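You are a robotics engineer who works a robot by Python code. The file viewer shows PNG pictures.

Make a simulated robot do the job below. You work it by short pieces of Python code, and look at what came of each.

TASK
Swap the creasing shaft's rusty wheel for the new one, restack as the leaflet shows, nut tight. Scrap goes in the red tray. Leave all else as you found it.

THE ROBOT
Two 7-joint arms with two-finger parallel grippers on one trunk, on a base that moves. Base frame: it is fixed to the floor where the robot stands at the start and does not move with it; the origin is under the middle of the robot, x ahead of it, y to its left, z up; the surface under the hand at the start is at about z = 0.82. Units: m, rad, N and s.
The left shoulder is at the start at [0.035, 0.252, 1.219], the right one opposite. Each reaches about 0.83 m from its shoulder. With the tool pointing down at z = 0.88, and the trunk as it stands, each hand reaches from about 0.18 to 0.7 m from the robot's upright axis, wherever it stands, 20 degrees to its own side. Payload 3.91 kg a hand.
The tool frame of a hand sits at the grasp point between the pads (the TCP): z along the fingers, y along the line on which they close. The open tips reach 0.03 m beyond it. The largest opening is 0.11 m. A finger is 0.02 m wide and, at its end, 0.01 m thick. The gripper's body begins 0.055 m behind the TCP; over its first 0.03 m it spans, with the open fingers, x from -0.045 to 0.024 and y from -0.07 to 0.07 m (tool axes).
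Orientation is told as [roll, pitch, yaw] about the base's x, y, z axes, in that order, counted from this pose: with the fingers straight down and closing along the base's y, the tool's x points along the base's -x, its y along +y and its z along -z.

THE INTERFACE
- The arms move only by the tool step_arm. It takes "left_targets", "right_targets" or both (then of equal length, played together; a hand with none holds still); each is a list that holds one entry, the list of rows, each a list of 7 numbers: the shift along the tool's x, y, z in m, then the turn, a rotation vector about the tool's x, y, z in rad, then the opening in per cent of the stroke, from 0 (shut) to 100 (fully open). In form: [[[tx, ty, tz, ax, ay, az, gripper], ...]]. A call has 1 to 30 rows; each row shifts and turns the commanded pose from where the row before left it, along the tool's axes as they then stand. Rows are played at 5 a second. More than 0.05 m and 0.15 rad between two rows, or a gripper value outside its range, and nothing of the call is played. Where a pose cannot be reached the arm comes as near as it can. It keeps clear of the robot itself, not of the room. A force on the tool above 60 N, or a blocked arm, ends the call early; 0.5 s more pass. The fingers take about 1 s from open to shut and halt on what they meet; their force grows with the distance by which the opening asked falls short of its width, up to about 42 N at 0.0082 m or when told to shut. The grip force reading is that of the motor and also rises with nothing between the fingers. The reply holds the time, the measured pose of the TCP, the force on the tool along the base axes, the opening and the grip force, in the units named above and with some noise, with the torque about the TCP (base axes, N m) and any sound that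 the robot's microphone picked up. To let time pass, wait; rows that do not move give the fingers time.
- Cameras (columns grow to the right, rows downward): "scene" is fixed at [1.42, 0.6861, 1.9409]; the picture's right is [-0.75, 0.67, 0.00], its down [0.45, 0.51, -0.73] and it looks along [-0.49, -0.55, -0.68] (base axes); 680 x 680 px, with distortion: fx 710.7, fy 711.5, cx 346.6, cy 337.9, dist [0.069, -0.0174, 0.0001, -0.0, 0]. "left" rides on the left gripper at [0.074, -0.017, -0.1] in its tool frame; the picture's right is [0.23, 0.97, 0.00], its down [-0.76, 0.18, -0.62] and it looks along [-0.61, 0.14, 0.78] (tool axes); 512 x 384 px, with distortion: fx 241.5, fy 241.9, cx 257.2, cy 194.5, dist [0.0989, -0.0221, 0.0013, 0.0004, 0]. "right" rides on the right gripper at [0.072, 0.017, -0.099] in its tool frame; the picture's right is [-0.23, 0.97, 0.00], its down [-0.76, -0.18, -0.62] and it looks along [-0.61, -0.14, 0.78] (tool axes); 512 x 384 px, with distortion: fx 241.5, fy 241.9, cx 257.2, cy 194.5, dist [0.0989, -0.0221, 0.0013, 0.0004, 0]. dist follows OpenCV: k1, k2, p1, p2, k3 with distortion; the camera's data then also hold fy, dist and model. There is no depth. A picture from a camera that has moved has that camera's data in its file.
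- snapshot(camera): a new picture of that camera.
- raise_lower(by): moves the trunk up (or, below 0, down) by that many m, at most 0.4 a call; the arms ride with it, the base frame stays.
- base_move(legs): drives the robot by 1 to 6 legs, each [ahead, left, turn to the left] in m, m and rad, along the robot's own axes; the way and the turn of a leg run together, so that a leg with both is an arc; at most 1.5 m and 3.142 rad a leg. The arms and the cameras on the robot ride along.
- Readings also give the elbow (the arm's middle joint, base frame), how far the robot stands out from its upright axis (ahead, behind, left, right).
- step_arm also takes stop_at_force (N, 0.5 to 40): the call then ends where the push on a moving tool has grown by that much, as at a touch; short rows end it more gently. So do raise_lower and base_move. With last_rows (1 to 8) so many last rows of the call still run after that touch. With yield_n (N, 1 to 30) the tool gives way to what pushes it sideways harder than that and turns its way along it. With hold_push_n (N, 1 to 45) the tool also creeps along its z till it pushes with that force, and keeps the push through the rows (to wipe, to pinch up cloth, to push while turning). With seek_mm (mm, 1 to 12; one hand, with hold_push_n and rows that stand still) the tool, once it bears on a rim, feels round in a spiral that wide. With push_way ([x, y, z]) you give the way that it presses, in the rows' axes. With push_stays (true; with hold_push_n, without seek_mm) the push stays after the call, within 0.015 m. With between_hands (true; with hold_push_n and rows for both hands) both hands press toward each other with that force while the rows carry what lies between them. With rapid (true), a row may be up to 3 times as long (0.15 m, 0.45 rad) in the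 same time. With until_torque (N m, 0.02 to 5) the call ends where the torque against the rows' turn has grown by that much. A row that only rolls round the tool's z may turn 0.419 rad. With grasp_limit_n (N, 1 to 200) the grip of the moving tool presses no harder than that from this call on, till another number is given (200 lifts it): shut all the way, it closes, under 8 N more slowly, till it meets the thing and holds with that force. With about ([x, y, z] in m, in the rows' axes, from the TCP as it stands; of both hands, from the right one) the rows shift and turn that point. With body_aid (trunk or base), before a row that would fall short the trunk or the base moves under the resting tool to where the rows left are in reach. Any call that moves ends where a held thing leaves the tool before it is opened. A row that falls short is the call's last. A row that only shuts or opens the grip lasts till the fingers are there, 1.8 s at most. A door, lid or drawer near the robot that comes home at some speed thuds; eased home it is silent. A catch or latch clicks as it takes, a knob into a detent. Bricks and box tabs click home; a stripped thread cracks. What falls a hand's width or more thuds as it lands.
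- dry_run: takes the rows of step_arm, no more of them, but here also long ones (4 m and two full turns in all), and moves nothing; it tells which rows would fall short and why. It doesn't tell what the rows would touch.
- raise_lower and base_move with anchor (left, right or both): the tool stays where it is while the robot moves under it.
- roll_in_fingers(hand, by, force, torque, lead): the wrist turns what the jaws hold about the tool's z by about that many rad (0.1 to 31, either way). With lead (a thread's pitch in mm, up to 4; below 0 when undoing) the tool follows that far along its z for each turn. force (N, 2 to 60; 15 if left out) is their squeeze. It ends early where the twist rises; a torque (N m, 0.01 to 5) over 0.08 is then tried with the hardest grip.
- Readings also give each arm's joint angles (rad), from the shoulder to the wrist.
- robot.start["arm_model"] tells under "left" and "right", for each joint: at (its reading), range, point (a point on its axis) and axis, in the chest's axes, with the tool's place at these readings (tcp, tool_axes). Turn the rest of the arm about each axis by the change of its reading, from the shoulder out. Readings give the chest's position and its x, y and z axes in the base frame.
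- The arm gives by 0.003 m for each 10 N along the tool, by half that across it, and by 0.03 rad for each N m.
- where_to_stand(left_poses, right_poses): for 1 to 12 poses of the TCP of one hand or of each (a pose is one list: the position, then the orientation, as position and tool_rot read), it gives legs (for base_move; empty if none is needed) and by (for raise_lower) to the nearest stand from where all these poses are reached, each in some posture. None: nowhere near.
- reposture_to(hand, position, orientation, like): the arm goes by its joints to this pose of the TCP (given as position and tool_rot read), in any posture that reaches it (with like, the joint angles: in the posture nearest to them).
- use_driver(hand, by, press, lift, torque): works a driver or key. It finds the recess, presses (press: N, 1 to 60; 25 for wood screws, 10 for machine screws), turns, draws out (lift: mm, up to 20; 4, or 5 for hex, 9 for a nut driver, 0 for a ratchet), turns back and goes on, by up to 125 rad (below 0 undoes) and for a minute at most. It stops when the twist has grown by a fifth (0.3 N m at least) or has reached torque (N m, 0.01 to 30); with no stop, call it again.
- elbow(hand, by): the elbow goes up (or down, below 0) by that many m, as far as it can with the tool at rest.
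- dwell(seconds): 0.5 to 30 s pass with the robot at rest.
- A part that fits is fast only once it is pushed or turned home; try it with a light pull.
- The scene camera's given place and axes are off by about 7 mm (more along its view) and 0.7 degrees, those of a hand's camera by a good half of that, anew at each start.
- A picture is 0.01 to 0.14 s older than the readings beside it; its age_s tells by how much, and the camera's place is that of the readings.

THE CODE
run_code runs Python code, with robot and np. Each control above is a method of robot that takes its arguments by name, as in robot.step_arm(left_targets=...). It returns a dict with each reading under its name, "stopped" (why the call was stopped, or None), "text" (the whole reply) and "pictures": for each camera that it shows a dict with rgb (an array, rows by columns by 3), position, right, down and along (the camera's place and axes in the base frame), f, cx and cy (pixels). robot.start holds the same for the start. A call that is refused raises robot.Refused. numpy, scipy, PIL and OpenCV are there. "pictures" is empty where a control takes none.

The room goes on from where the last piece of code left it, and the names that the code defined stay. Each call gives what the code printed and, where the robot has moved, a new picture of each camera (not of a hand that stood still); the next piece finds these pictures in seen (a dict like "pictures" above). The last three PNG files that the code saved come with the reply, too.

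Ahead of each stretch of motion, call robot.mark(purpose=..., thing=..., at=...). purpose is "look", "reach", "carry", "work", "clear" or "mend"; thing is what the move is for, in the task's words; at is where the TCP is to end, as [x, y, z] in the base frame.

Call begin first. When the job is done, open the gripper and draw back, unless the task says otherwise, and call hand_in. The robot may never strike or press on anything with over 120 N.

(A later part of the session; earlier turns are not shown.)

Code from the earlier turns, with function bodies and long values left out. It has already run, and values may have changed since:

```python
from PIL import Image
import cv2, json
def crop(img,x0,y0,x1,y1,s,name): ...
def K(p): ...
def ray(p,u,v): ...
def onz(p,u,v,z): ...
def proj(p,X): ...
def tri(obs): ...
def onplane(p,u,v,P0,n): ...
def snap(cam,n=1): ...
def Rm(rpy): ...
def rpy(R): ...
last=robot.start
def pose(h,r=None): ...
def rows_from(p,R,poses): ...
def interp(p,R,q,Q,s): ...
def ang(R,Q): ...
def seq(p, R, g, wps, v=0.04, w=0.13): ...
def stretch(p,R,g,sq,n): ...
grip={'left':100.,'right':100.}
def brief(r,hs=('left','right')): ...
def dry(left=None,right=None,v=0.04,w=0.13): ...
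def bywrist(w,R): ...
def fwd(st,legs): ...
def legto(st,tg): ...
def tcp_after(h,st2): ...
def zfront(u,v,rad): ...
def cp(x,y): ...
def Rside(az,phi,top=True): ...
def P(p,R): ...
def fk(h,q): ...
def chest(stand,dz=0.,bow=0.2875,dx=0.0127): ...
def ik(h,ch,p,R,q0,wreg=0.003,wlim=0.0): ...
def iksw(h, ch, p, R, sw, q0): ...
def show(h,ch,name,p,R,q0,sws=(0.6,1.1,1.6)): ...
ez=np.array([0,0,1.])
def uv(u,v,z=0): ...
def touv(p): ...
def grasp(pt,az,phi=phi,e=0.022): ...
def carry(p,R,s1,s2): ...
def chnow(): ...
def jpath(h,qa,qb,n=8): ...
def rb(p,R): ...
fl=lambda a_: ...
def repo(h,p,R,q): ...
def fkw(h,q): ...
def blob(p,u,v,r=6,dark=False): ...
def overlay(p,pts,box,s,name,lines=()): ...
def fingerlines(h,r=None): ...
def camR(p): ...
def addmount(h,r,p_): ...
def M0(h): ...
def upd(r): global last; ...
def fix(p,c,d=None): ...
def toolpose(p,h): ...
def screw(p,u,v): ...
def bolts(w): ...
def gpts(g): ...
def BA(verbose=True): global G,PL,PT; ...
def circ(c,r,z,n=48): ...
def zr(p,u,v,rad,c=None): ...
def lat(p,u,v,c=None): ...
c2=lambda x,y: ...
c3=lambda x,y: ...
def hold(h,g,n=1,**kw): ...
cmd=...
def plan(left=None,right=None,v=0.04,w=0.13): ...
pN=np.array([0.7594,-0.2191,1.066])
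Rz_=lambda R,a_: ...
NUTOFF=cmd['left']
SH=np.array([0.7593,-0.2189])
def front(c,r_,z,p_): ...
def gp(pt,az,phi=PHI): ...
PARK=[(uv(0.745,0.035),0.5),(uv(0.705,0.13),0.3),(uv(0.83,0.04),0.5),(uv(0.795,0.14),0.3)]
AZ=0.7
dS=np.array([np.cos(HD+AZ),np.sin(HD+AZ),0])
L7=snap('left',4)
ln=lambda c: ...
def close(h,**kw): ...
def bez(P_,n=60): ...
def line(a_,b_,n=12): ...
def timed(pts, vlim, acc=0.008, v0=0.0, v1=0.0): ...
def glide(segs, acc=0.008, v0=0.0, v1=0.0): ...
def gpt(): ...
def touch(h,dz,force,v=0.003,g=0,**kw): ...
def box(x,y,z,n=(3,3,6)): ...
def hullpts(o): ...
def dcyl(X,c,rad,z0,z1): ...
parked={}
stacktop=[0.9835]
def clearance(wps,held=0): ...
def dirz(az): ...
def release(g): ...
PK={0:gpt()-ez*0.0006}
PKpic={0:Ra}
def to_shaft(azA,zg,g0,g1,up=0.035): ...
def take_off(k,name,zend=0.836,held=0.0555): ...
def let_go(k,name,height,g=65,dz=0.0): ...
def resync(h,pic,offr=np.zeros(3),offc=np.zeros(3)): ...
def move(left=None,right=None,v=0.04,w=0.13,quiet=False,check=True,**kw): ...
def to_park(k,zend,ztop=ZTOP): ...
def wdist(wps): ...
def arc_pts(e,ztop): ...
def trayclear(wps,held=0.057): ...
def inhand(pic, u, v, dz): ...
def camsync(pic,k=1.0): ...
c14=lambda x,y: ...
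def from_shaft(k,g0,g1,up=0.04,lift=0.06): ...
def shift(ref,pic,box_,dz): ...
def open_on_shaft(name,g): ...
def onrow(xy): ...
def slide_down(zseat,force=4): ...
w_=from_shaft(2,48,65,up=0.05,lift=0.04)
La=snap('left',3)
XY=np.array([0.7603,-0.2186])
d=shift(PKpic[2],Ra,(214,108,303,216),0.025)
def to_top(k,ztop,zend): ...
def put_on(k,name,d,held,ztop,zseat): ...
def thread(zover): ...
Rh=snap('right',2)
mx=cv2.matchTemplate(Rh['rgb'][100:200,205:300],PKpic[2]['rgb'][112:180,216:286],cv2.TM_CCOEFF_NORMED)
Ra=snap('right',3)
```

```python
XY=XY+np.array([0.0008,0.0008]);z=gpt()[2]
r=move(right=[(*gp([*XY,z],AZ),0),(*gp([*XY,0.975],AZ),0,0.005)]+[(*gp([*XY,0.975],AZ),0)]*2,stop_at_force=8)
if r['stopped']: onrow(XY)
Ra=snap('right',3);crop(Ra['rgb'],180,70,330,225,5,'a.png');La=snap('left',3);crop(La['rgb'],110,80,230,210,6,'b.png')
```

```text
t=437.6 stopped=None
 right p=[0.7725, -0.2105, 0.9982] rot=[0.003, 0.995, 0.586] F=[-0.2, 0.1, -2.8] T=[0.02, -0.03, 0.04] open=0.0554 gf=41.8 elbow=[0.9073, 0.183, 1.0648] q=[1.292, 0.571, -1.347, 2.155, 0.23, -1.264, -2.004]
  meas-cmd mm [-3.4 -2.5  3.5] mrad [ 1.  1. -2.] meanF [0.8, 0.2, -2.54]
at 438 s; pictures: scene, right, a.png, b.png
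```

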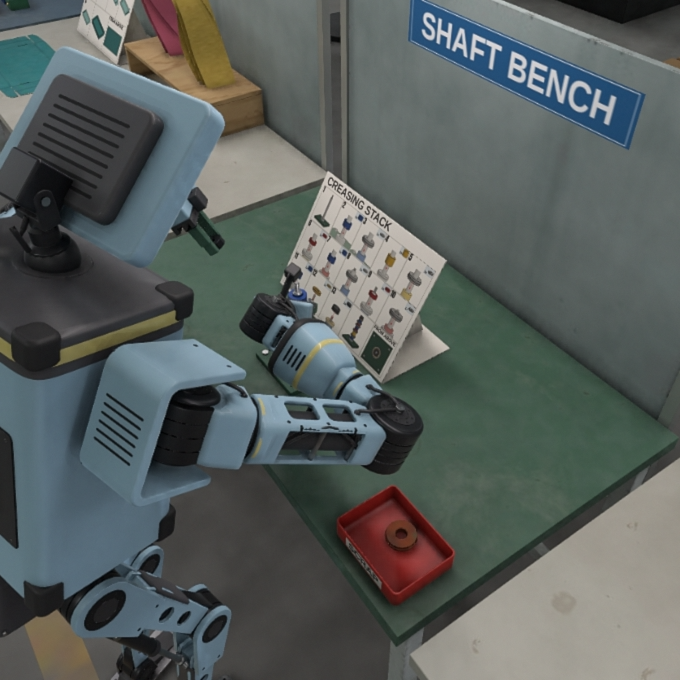

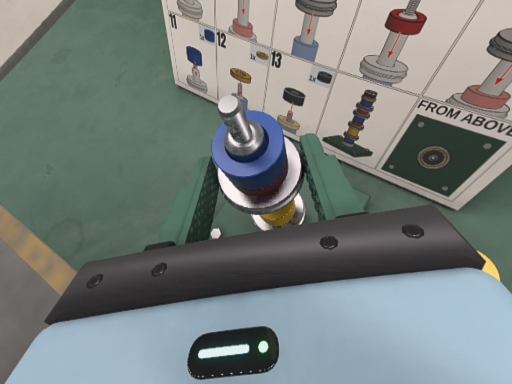

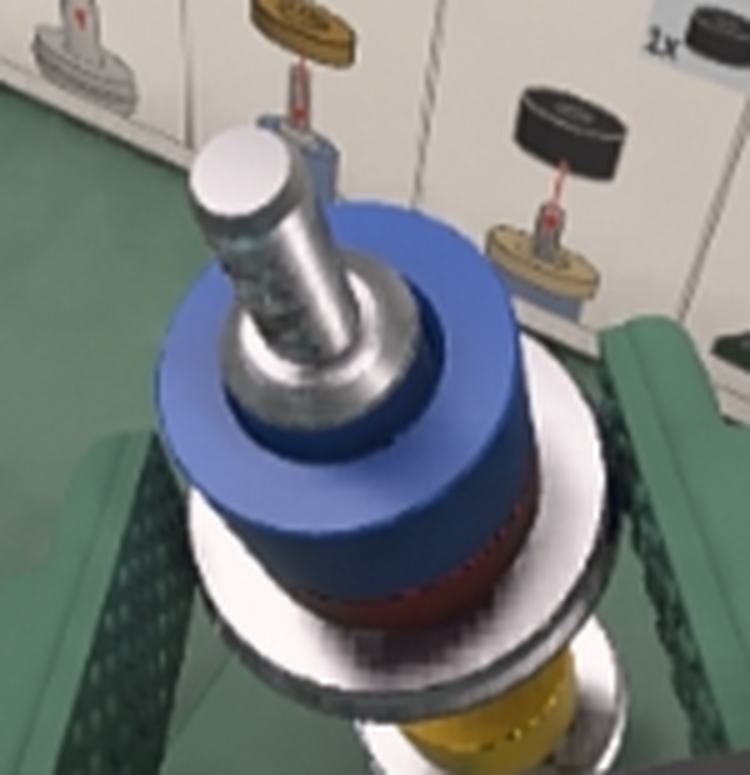

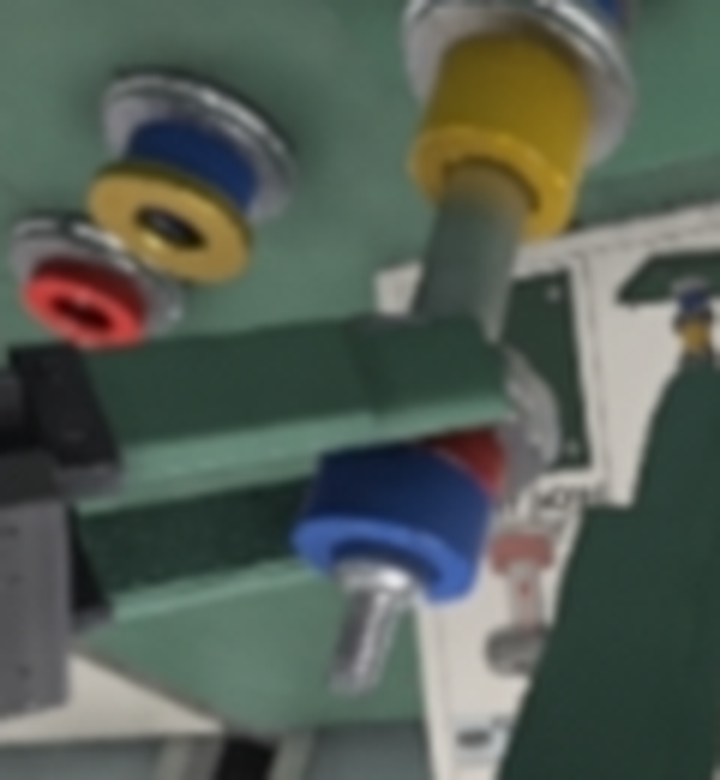

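```python
r=slide_down(0.9190)
assert abs(gpt()[2]-0.9185)<0.0035
XY=gpt()[:2].copy()
open_on_shaft("the third wheel with its red and blue spacers",64);stacktop[0]=0.9575
w_=from_shaft(1,64,65,up=0.04,lift=0.06);old=parked.pop(1);clearance(w_);print(wdist(w_).round(3),[float(round(dcyl(w[0]+hullpts(w[2]*.0011)@w[1].T,PK[1],.029,.82,.847).min(),3)) for w in w_[-7:]])
w_[-1]=(w_[-1][0]-ez*0.0005,)+w_[-1][1:]
robot.mark(purpose="reach",thing="the second wheel with its red spacer",at=fl(w_[-1][0]))
r=move(right=w_+[w_[-1]])
Ra=snap('right',2);d=shift(PKpic[1],Ra,(216,125,304,216),0.012)
Image.fromarray(cv2.resize(np.hstack([PKpic[1]['rgb'][100:230,190:330],Ra['rgb'][100:230,190:330]]),None,fx=4,fy=4,interpolation=cv2.INTER_CUBIC)).save('a.png')
```

```text
F on the way [0.2, 0.2, -2.6]
t=441.0 stopped=stopped in row 6 (right hand): the force on the tool changed by as much as was asked; the commanded pose now lies on the row's line, as far along as the tool got
 right p=[0.7728, -0.2099, 0.9411] rot=[0.004, 0.996, 0.586] F=[0.4, -0.2, -2.8] T=[0.03, -0.02, 0.01] open=0.0554 gf=42.2 elbow=[0.9235, 0.1859, 1.0368] q=[1.196, 0.569, -1.403, 2.072, 0.093, -1.159, -1.967]
  meas-cmd mm [0. 0. 0.] mrad [0. 0. 0.] meanF None
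  !! stopped in row 6 (right hand): the force on the tool changed by as much as was asked; the commanded pose now lies on the row's line, as far along as the tool got
  touch: cmd [ 0.7761 -0.2079  0.9396]
seat at [ 0.7614 -0.2177  0.9199]
15 {'shaft': (0.026, 0), 'stack': (0.007, 0), 'p0': (0.021, 12), 'leaflet': (0.112, 8)}
[0.371 0.359 0.341 0.323 0.312 0.307 0.308 0.314 0.326 0.341 0.357 0.37  0.383 0.393 0.397] [0.055, 0.043, 0.027, 0.013, 0.008, 0.007, 0.007]
t=445.1 stopped=None
 right p=[0.7301, 0.05, 0.8476] rot=[0.002, 0.999, 0.185] F=[0.2, 0.3, -0.3] T=[0.01, -0.03, -0.03] open=0.0717 gf=0.0 elbow=[1.0239, 0.3271, 1.0696] q=[0.904, 1.068, -1.309, 1.997, -0.199, -0.888, -1.585]
  meas-cmd mm [-2.6 -1.5  2.3] mrad [ 0.  4. -2.] meanF None
match 0.99 px (2.25,2.50) mm [1.6 1.4 0. ]
at 445 s; pictures: scene, right, a.png
```

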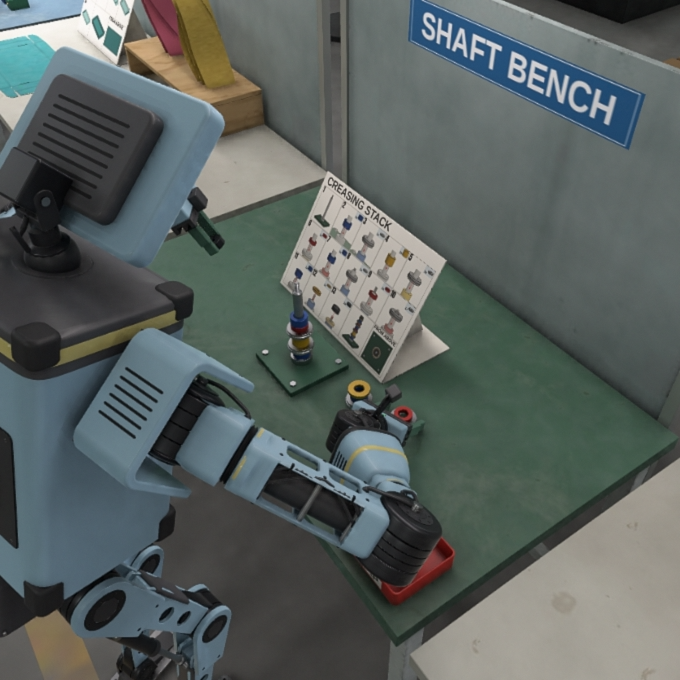

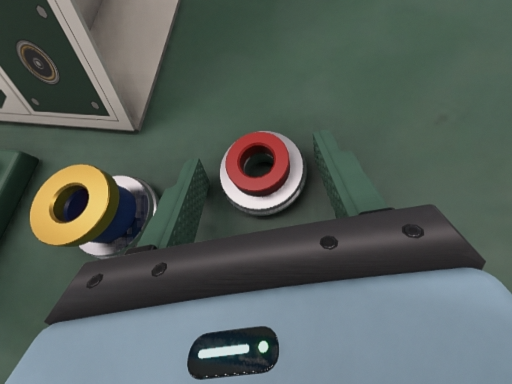

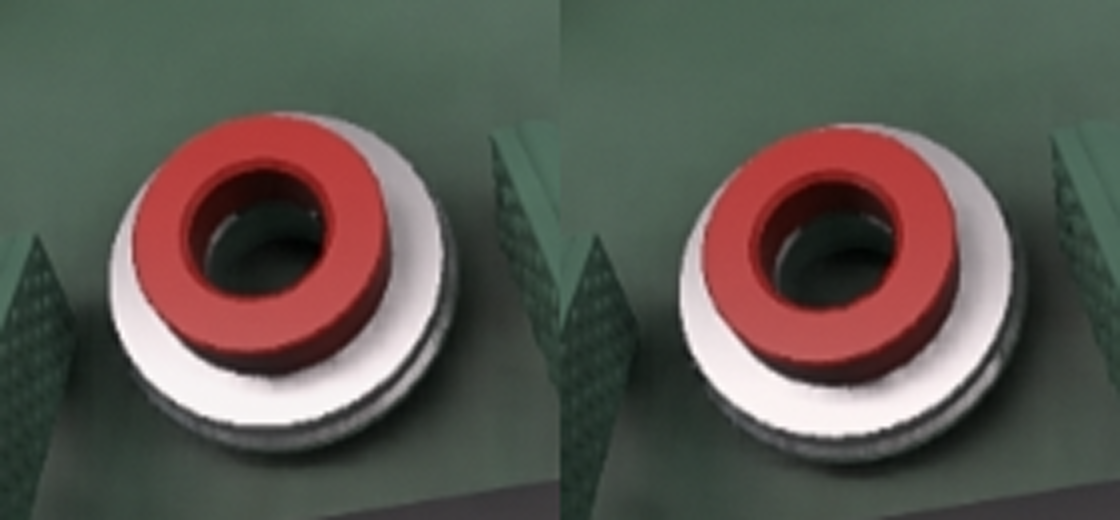

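```python
dA=dirz(PARK[1][1]);d1=d-dA*(d@dA)-dA*0.0003-ez*0.0006
XY=XY+[0.0002,0.0003]
r=put_on(1,"the second wheel with its red spacer",d1,0.0555,1.064,0.9645)
Rh=snap('right',2);crop(Rh['rgb'],180,60,360,230,5,'b.png')
r=thread(0.992)
Ra=snap('right',3);crop(Ra['rgb'],195,100,320,225,5,'a.png')
```

```text
t=447.2 stopped=None
 right p=[0.7307, 0.0518, 0.8475] rot=[0.003, 0.997, 0.185] F=[1.0, -0.6, 0.1] T=[0.02, -0.03, 0.01] open=0.0555 gf=41.9 elbow=[1.0265, 0.3268, 1.0712] q=[0.902, 1.072, -1.309, 1.997, -0.199, -0.885, -1.583]
  meas-cmd mm [-2.1 -0.8  2.8] mrad [ 1.  2. -3.] meanF [0.22, -0.21, 0.31]
18 {'held-shaft': (0.016, 17), 'shaft': (0.019, 14), 'held-stack': (0.062, 10), 'stack': (0.058, 10), 'held-p0': (0.028, 4), 'p0': (0.024, 3), 'leaflet': (0.113, 6)}
0.29883069940023893
t=451.3 stopped=None
 right p=[0.7741, -0.2094, 1.0796] rot=[-0.001, 0.998, 0.58] F=[0.3, -0.6, -3.1] T=[0.05, -0.02, 0.01] open=0.0555 gf=41.4 elbow=[0.8866, 0.176, 1.1069] q=[1.456, 0.559, -1.267, 2.225, 0.436, -1.395, -2.019]
  meas-cmd mm [-2.2 -1.8  0.9] mrad [-2.  2. -4.] meanF None
t=454.6 stopped=None
 right p=[0.7739, -0.2101, 1.0128] rot=[-0.002, 0.998, 0.577] F=[-3.4, -0.9, -2.6] T=[-0.02, -0.01, 0.01] open=0.0555 gf=41.6 elbow=[0.9048, 0.1847, 1.0709] q=[1.333, 0.574, -1.354, 2.176, 0.26, -1.285, -1.986]
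  meas-cmd mm [-2.4 -2.5  1.1] mrad [-3.  2. -6.] meanF [-2.06, -1.54, -1.9]
at 455 s; pictures: scene, right, b.png, a.png
```

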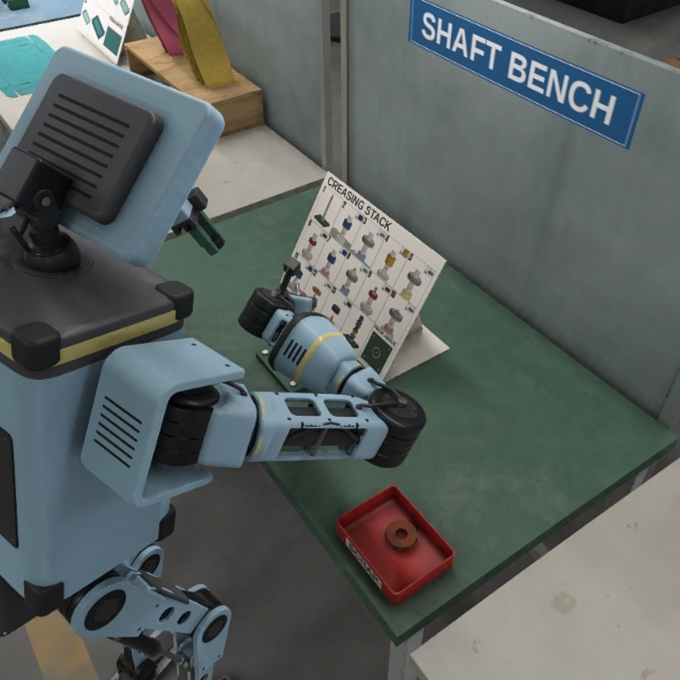

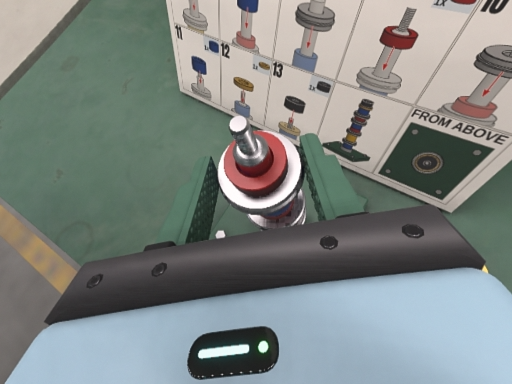

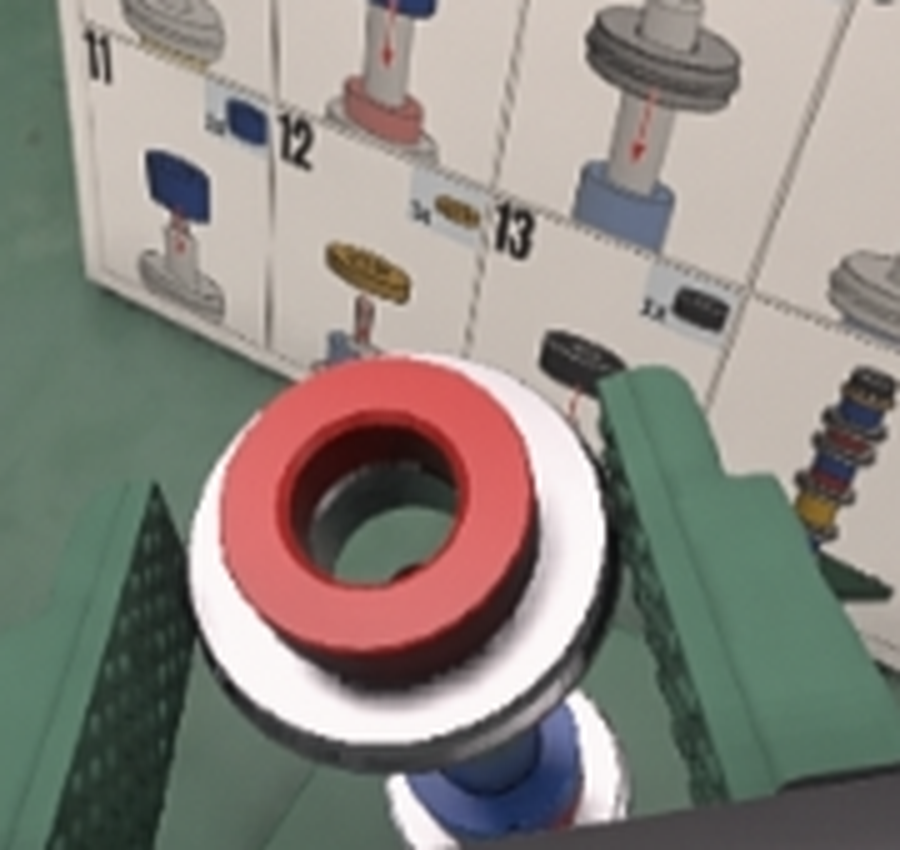

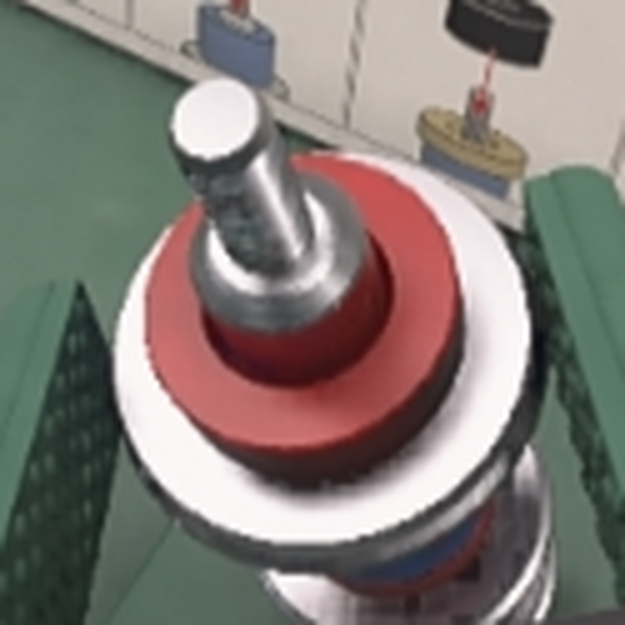

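```python
r=slide_down(0.9655)
assert abs(gpt()[2]-0.965)<0.0035
XY=gpt()[:2].copy()
open_on_shaft("the second wheel with its red spacer",64);stacktop[0]=0.9835
PK[0]=PK[0]+np.array([0.0008,0.001,-0.0005])
w_=from_shaft(0,64,65,up=0.045,lift=0.05);old=parked.pop(0);clearance(w_);print(wdist(w_).round(3),[float(round(dcyl(w[0]+hullpts(w[2]*.0011)@w[1].T,PK[0],.029,.82,.861).min(),3)) for w in w_[-7:]])
robot.mark(purpose="reach",thing="the top wheel with its blue spacer and washer",at=fl(w_[-1][0]))
r=move(right=w_+[w_[-1]])
Ra=snap('right',2);d=shift(PKpic[0],Ra,(208,106,304,216),0.025)
Image.fromarray(cv2.resize(np.hstack([PKpic[0]['rgb'][100:230,190:330],Ra['rgb'][100:230,190:330]]),None,fx=4,fy=4,interpolation=cv2.INTER_CUBIC)).save('a.png')
```

```text
F on the way [-1.7, -0.8, -2.1]
t=457.4 stopped=stopped in row 6 (right hand): the force on the tool changed by as much as was asked; the commanded pose now lies on the row's line, as far along as the tool got
 right p=[0.7743, -0.2099, 0.9866] rot=[-0.002, 0.998, 0.58] F=[0.4, 0.6, -1.0] T=[0.04, 0.05, -0.02] open=0.0555 gf=42.1 elbow=[0.9084, 0.1858, 1.0615] q=[1.288, 0.576, -1.382, 2.142, 0.197, -1.237, -1.972]
  meas-cmd mm [0. 0. 0.] mrad [0. 0. 0.] meanF None
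  !! stopped in row 6 (right hand): the force on the tool changed by as much as was asked; the commanded pose now lies on the row's line, as far along as the tool got
  touch: cmd [ 0.7756 -0.2082  0.9851]
seat at [ 0.7609 -0.218   0.9654]
13 {'shaft': (0.026, 0), 'stack': (0.007, 0), 'leaflet': (0.074, 12)}
[0.353 0.34  0.321 0.303 0.297 0.302 0.316 0.332 0.347 0.359 0.372 0.383 0.387] [0.054, 0.033, 0.014, 0.009, 0.008, 0.007, 0.007]
t=461.6 stopped=None
 right p=[0.759, -0.0448, 0.8462] rot=[0.01, 0.997, 0.394] F=[0.3, -0.7, 0.0] T=[0.0, -0.01, 0.0] open=0.0715 gf=0.0 elbow=[1.0005, 0.2938, 1.0436] q=[0.96, 0.925, -1.401, 2.033, -0.202, -0.911, -1.705]
  meas-cmd mm [-2.3 -1.7  1. ] mrad [4. 4. 1.] meanF None
match 1.00 px (-0.50,-0.50) mm [-0.2 -0.3  0. ]
at 462 s; pictures: scene, right, a.png
```

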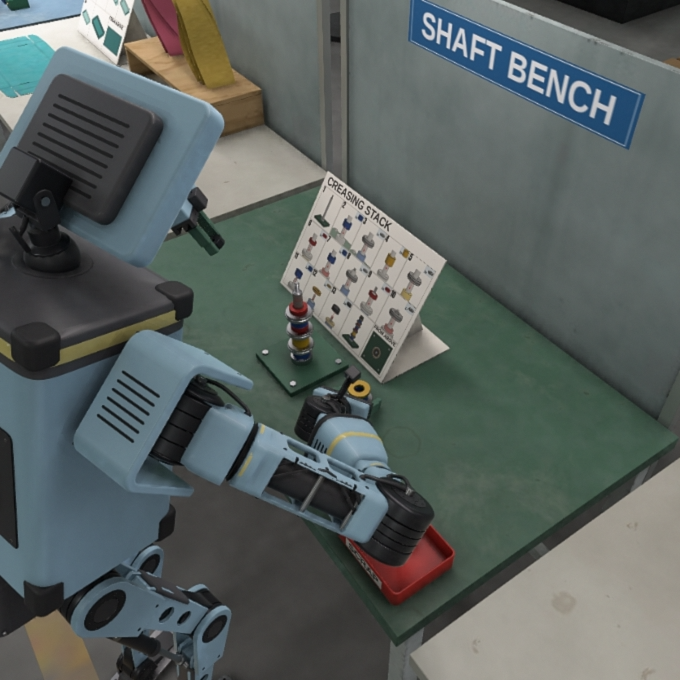

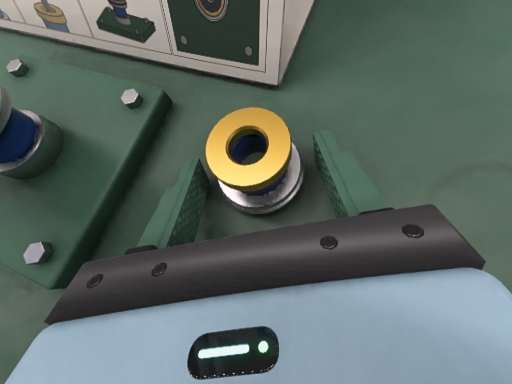

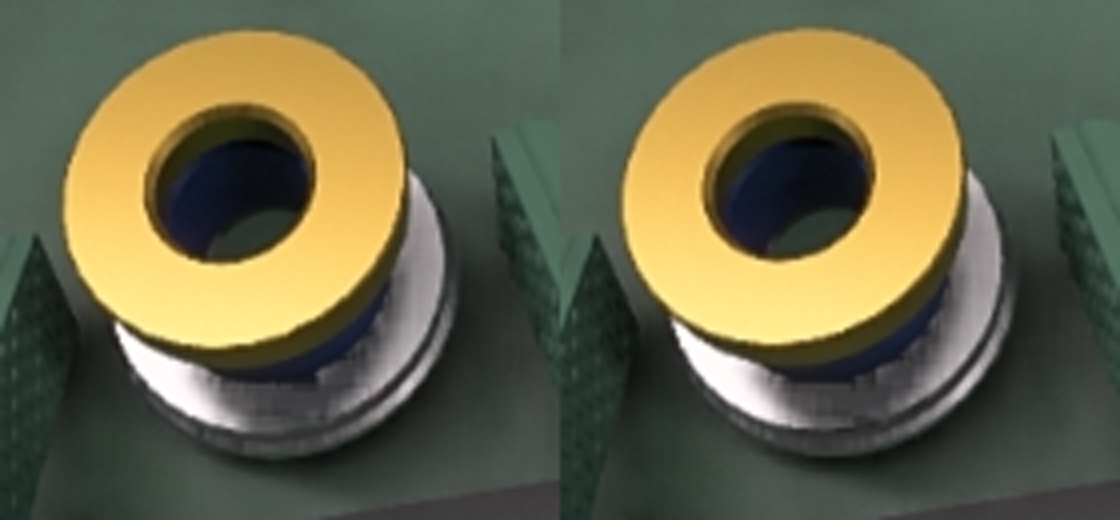

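```python
XY=XY+[0.0004,0.0003]
r=put_on(0,"the top wheel with its blue spacer and washer",d+dirz(0.5)*0.0005+ez*0.0002,0.0555,1.064,0.9905)
Rh=snap('right',2);crop(Rh['rgb'],180,60,360,230,5,'b.png')
r=thread(1.0)
if not r['stopped']: r=slide_down(0.9912)
Ra=snap('right',3);crop(Ra['rgb'],180,60,360,230,5,'a.png');La=snap('left',3);crop(La['rgb'],110,50,240,210,6,'c.png')
```

```text
t=463.2 stopped=None
 right p=[0.7573, -0.0457, 0.8452] rot=[0.01, 0.997, 0.394] F=[-0.3, -0.4, -0.1] T=[-0.06, 0.05, -0.02] open=0.0555 gf=41.5 elbow=[1.0005, 0.2938, 1.0436] q=[0.963, 0.923, -1.401, 2.03, -0.199, -0.909, -1.707]
  meas-cmd mm [-3.3 -2.1 -0.2] mrad [4. 4. 1.] meanF [0.12, -0.23, 0.07]
16 {'held-shaft': (0.017, 15), 'shaft': (0.019, 12), 'held-stack': (0.051, 8), 'stack': (0.046, 8), 'leaflet': (0.072, 0)}
0.2999859543466807
t=466.8 stopped=None
 right p=[0.7746, -0.2095, 1.0792] rot=[-0.001, 0.995, 0.576] F=[0.2, -0.4, -2.9] T=[0.05, -0.06, -0.01] open=0.0555 gf=41.9 elbow=[0.8818, 0.1791, 1.1204] q=[1.496, 0.564, -1.306, 2.225, 0.449, -1.386, -1.984]
  meas-cmd mm [-1.4 -1.6  0.5] mrad [-1. -0. -8.] meanF None
t=469.7 stopped=None
 right p=[0.7732, -0.2102, 1.0221] rot=[0.001, 0.995, 0.585] F=[-2.1, -0.6, -3.3] T=[0.02, 0.02, 0.0] open=0.0555 gf=41.9 elbow=[0.8926, 0.1848, 1.0859] q=[1.389, 0.579, -1.384, 2.182, 0.297, -1.286, -1.962]
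  meas-cmd mm [-2.8 -2.3  2.4] mrad [ 0.  0. -1.] meanF [-1.72, -0.03, -2.38]
t=470.7 stopped=stopped in row 2 (right hand): the force on the tool changed by as much as was asked; the commanded pose now lies on the row's line, as far along as the tool got
 right p=[0.7734, -0.2107, 1.0192] rot=[-0.001, 0.995, 0.587] F=[-1.4, -0.4, -4.4] T=[0.0, -0.04, 0.01] open=0.0555 gf=41.9 elbow=[0.8926, 0.1848, 1.0859] q=[1.388, 0.581, -1.384, 2.18, 0.297, -1.283, -1.963]
  meas-cmd mm [0. 0. 0.] mrad [0. 0. 0.] meanF None
  !! stopped in row 2 (right hand): the force on the tool changed by as much as was asked; the commanded pose now lies on the row's line, as far along as the tool got
  touch: cmd [ 0.776  -0.2079  1.0177]
seat at [ 0.7613 -0.2177  0.998 ]
at 471 s; pictures: scene, right, b.png, a.png, c.png
```

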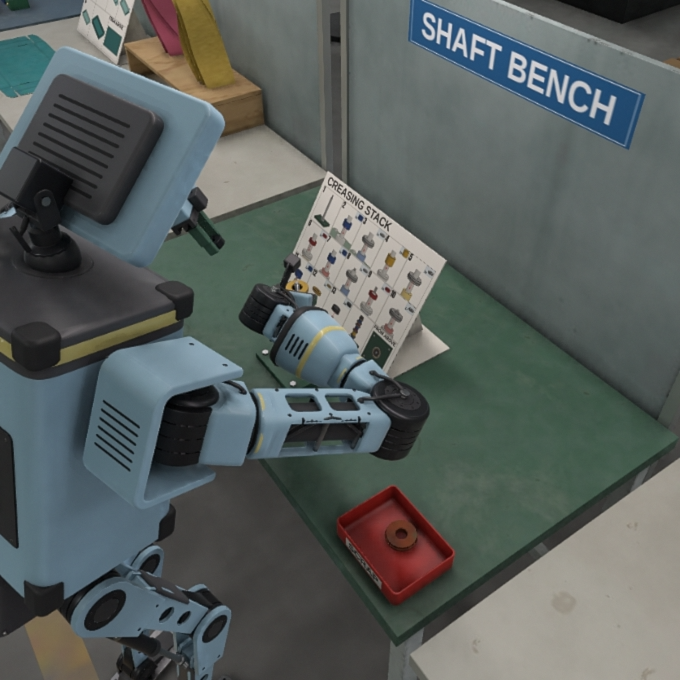

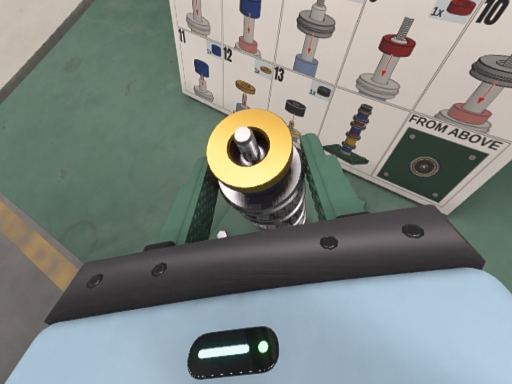

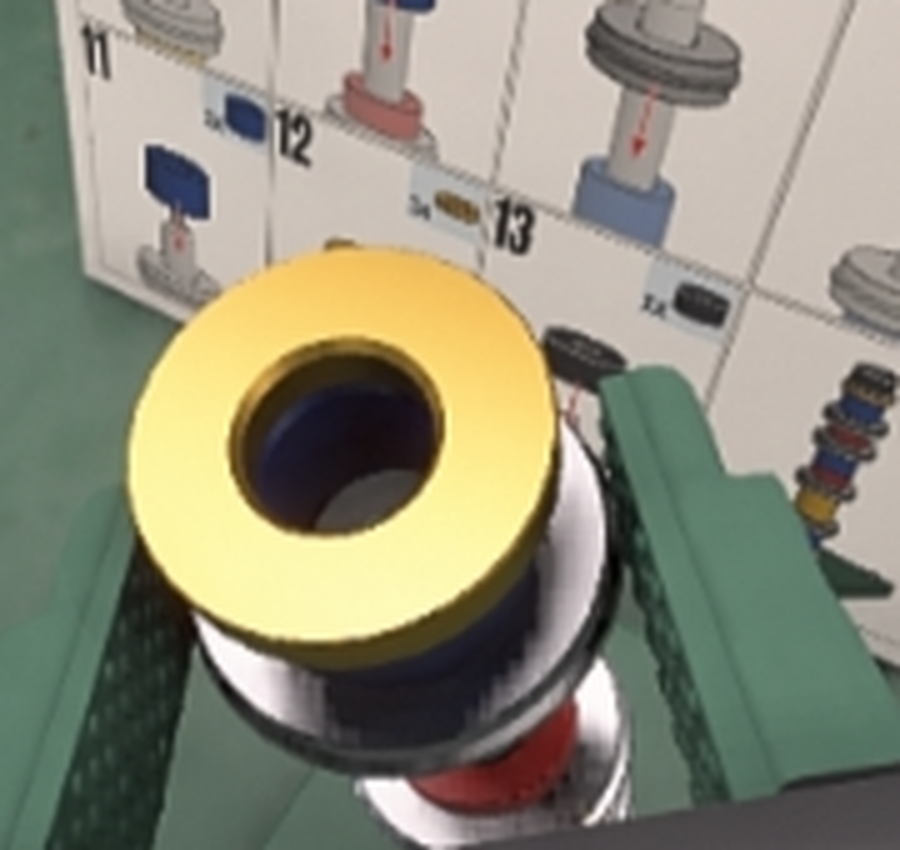

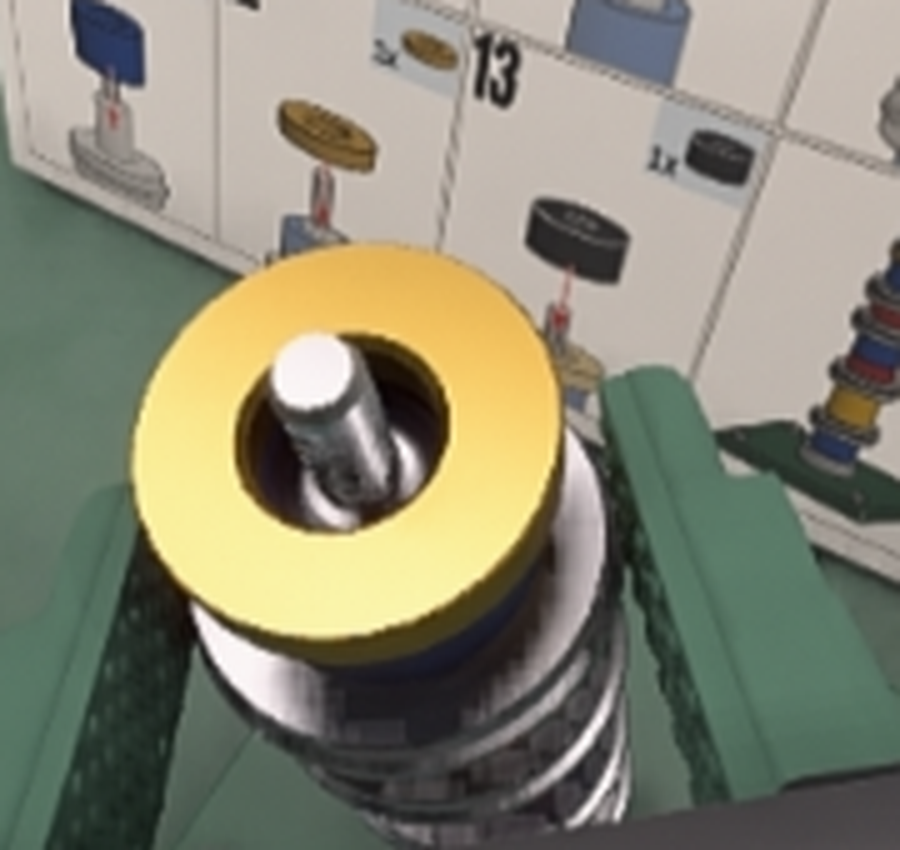

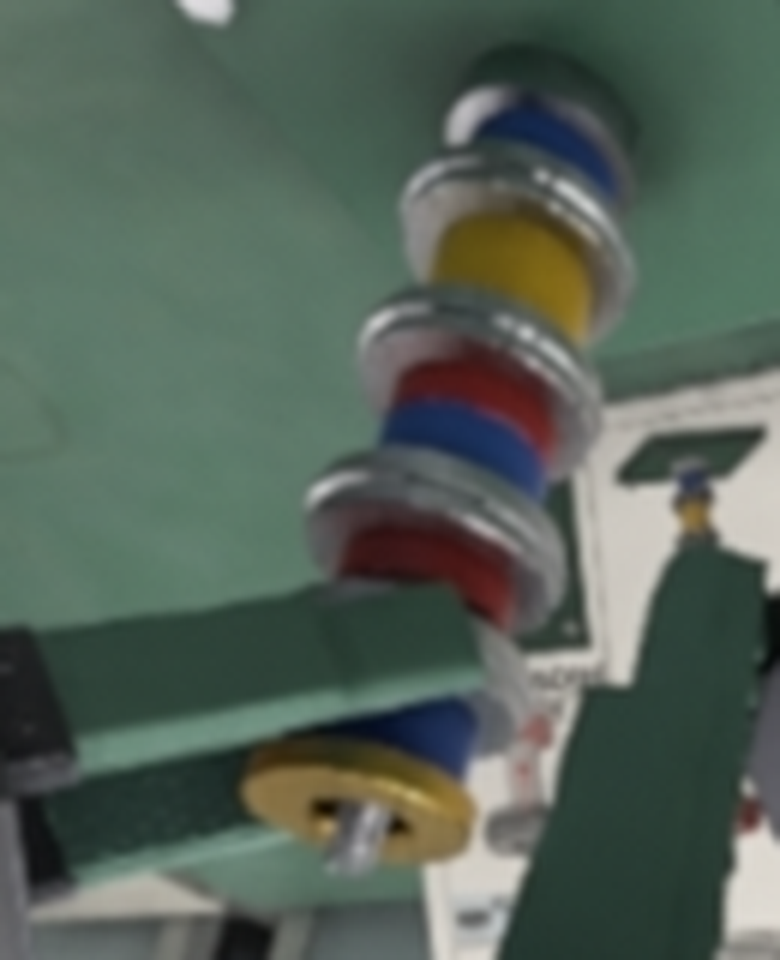

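```python
p,R=cmd['right'];r=move(right=[(p+[-0.0006,-0.0001,0],R,0)],quiet=True)
r=touch('right',0.013,6,0.002);print('seat at',gpt())
Ra=snap('right',3);crop(Ra['rgb'],180,60,360,230,5,'a.png');La=snap('left',3);crop(La['rgb'],110,50,240,210,6,'c.png')
```

```text
t=473.2 stopped=stopped in row 7 (right hand): the force on the tool changed by as much as was asked; the commanded pose now lies on the row's line, as far along as the tool got
 right p=[0.7741, -0.2109, 1.0112] rot=[0.01, 0.999, 0.593] F=[0.4, -0.4, -1.9] T=[0.06, -0.05, 0.01] open=0.0555 gf=41.6 elbow=[0.9002, 0.1826, 1.0817] q=[1.374, 0.581, -1.396, 2.171, 0.269, -1.271, -1.958]
  meas-cmd mm [0. 0. 0.] mrad [0. 0. 0.] meanF None
  !! stopped in row 7 (right hand): the force on the tool changed by as much as was asked; the commanded pose now lies on the row's line, as far along as the tool got
  touch: cmd [ 0.7754 -0.208   1.0097]
seat at [ 0.7607 -0.2178  0.99  ]
at 473 s; pictures: scene, right, a.png, c.png
```

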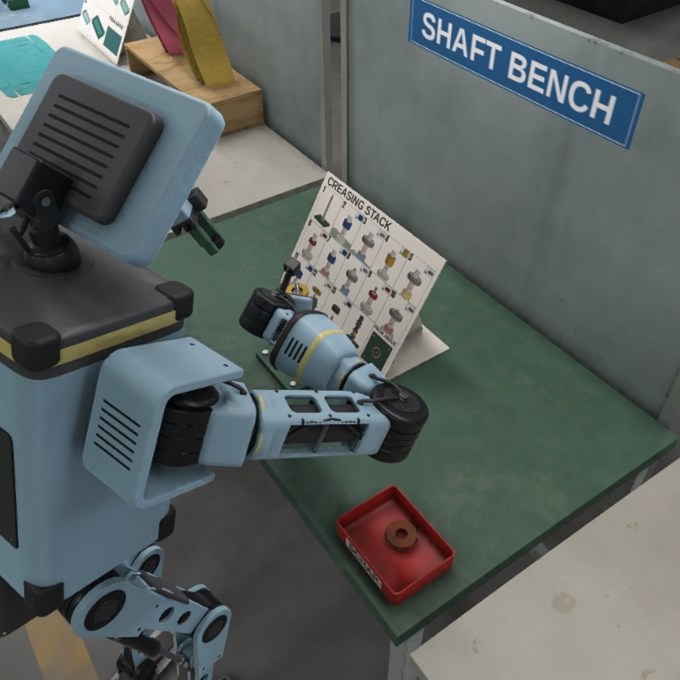

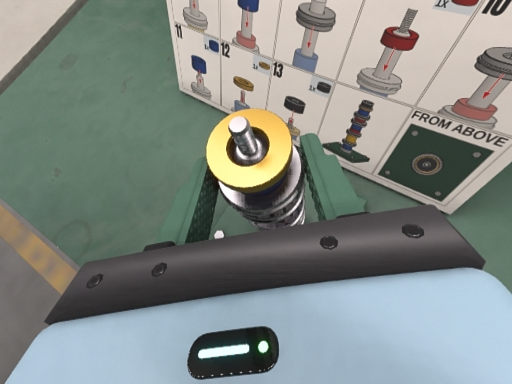

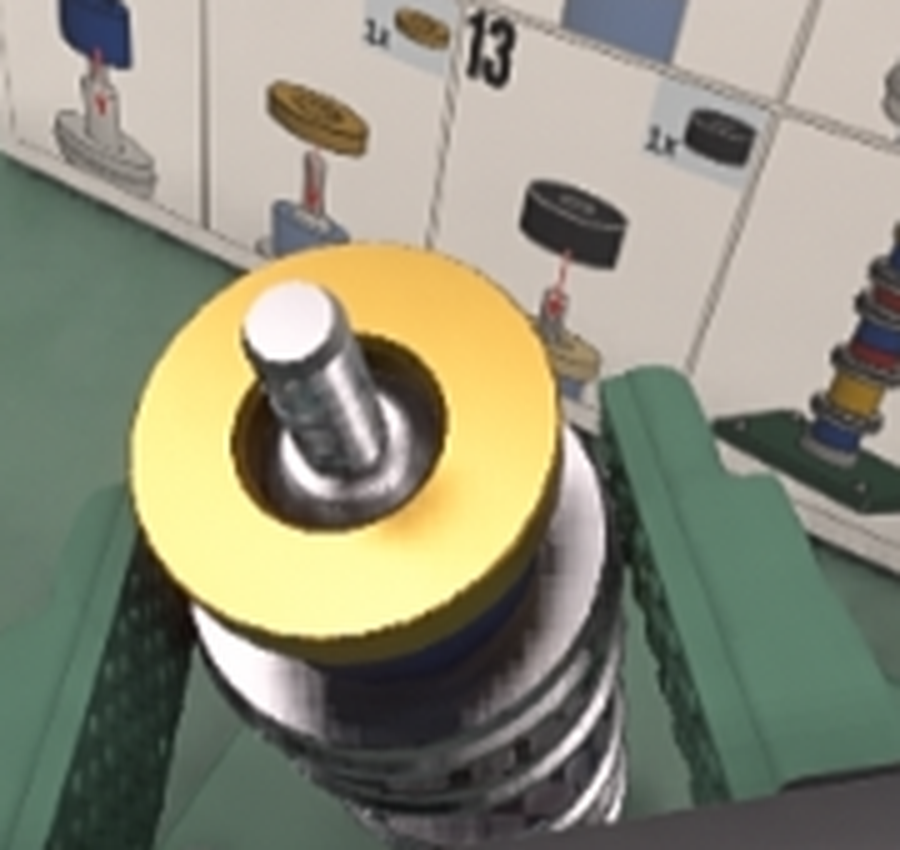

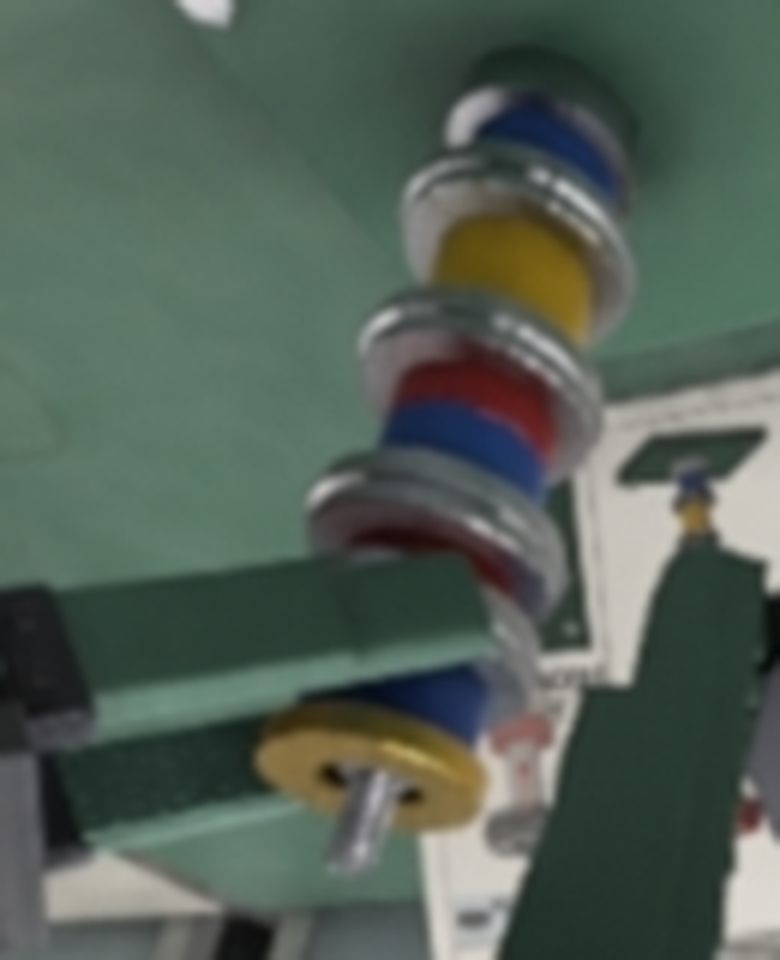

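```python
mx=cv2.matchTemplate(La['rgb'][125:215,225:310],L7['rgb'][135:205,235:300],cv2.TM_CCOEFF_NORMED);print('nut in fingers',cv2.minMaxLoc(mx)[1::2])
open_on_shaft("the top wheel with its blue spacer and washer",66);stacktop[0]=1.024
p,R=cmd['right'];pv=np.array([0.822,-0.118,1.018]);Rv=Rm([0.0,1.253,0.847])
wr=[(p-dS*0.045,R,72,0.015),(pv,Rv,80,0.03)]+[(pv,Rv,80)]*11
pN0,RN3=NUTOFF
wl=[(pN0+ez*0.012+(cmd['left'][0]-pN0)*[0.25,0.25,0],interp(*cmd['left'],pN0,RN3,0.8)[1],0),(pN0-ez*0.008,RN3,0,0.012)]
clearance(seq(*cmd['right'],66,wr))
robot.mark(purpose="carry",thing="the nut (onto the shaft; right hand draws back)",at=fl(pN))
r=move(wl,wr)
Ra=snap('right',3);La=snap('left',3);crop(Ra['rgb'],150,0,300,130,7,'a.png');crop(La['rgb'],190,90,350,230,6,'b.png')
print(toolpose(La,'left')[0],cmd['left'][0])
```

```text
nut in fingers (0.9919613003730774, (10, 10))
17 {'shaft': (0.027, 0), 'stack': (0.008, 0), 'leaflet': (0.156, 0)}
t=478.7 stopped=None
 left p=[0.7601, -0.2213, 1.0885] rot=[-0.001, 0.003, -1.326] F=[0.6, 0.5, -0.7] T=[0.03, -0.02, 0.01] open=0.0384 gf=24.5 elbow=[0.9317, -0.4677, 1.215] q=[1.824, 0.051, -1.321, 1.292, 1.463, -1.796, 2.875]
 right p=[0.8184, -0.121, 1.0206] rot=[0.005, 1.251, 0.849] F=[0.0, -0.7, 0.3] T=[0.0, 0.0, -0.02] open=0.0876 gf=0.0 elbow=[0.9852, 0.3175, 1.1064] q=[1.201, 1.056, -1.396, 2.41, -0.051, -0.703, -1.915]
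  meas-cmd mm [ 0.7 -2.2  0.5] mrad [3. 2. 1.] meanF None
  meas-cmd mm [-3.6 -3.   2.6] mrad [ 3. -0. -3.] meanF None
[ 0.7598 -0.2202  1.0893] [ 0.7594 -0.2191  1.088 ]
at 479 s; pictures: scene, right, left, a.png, b.png
```

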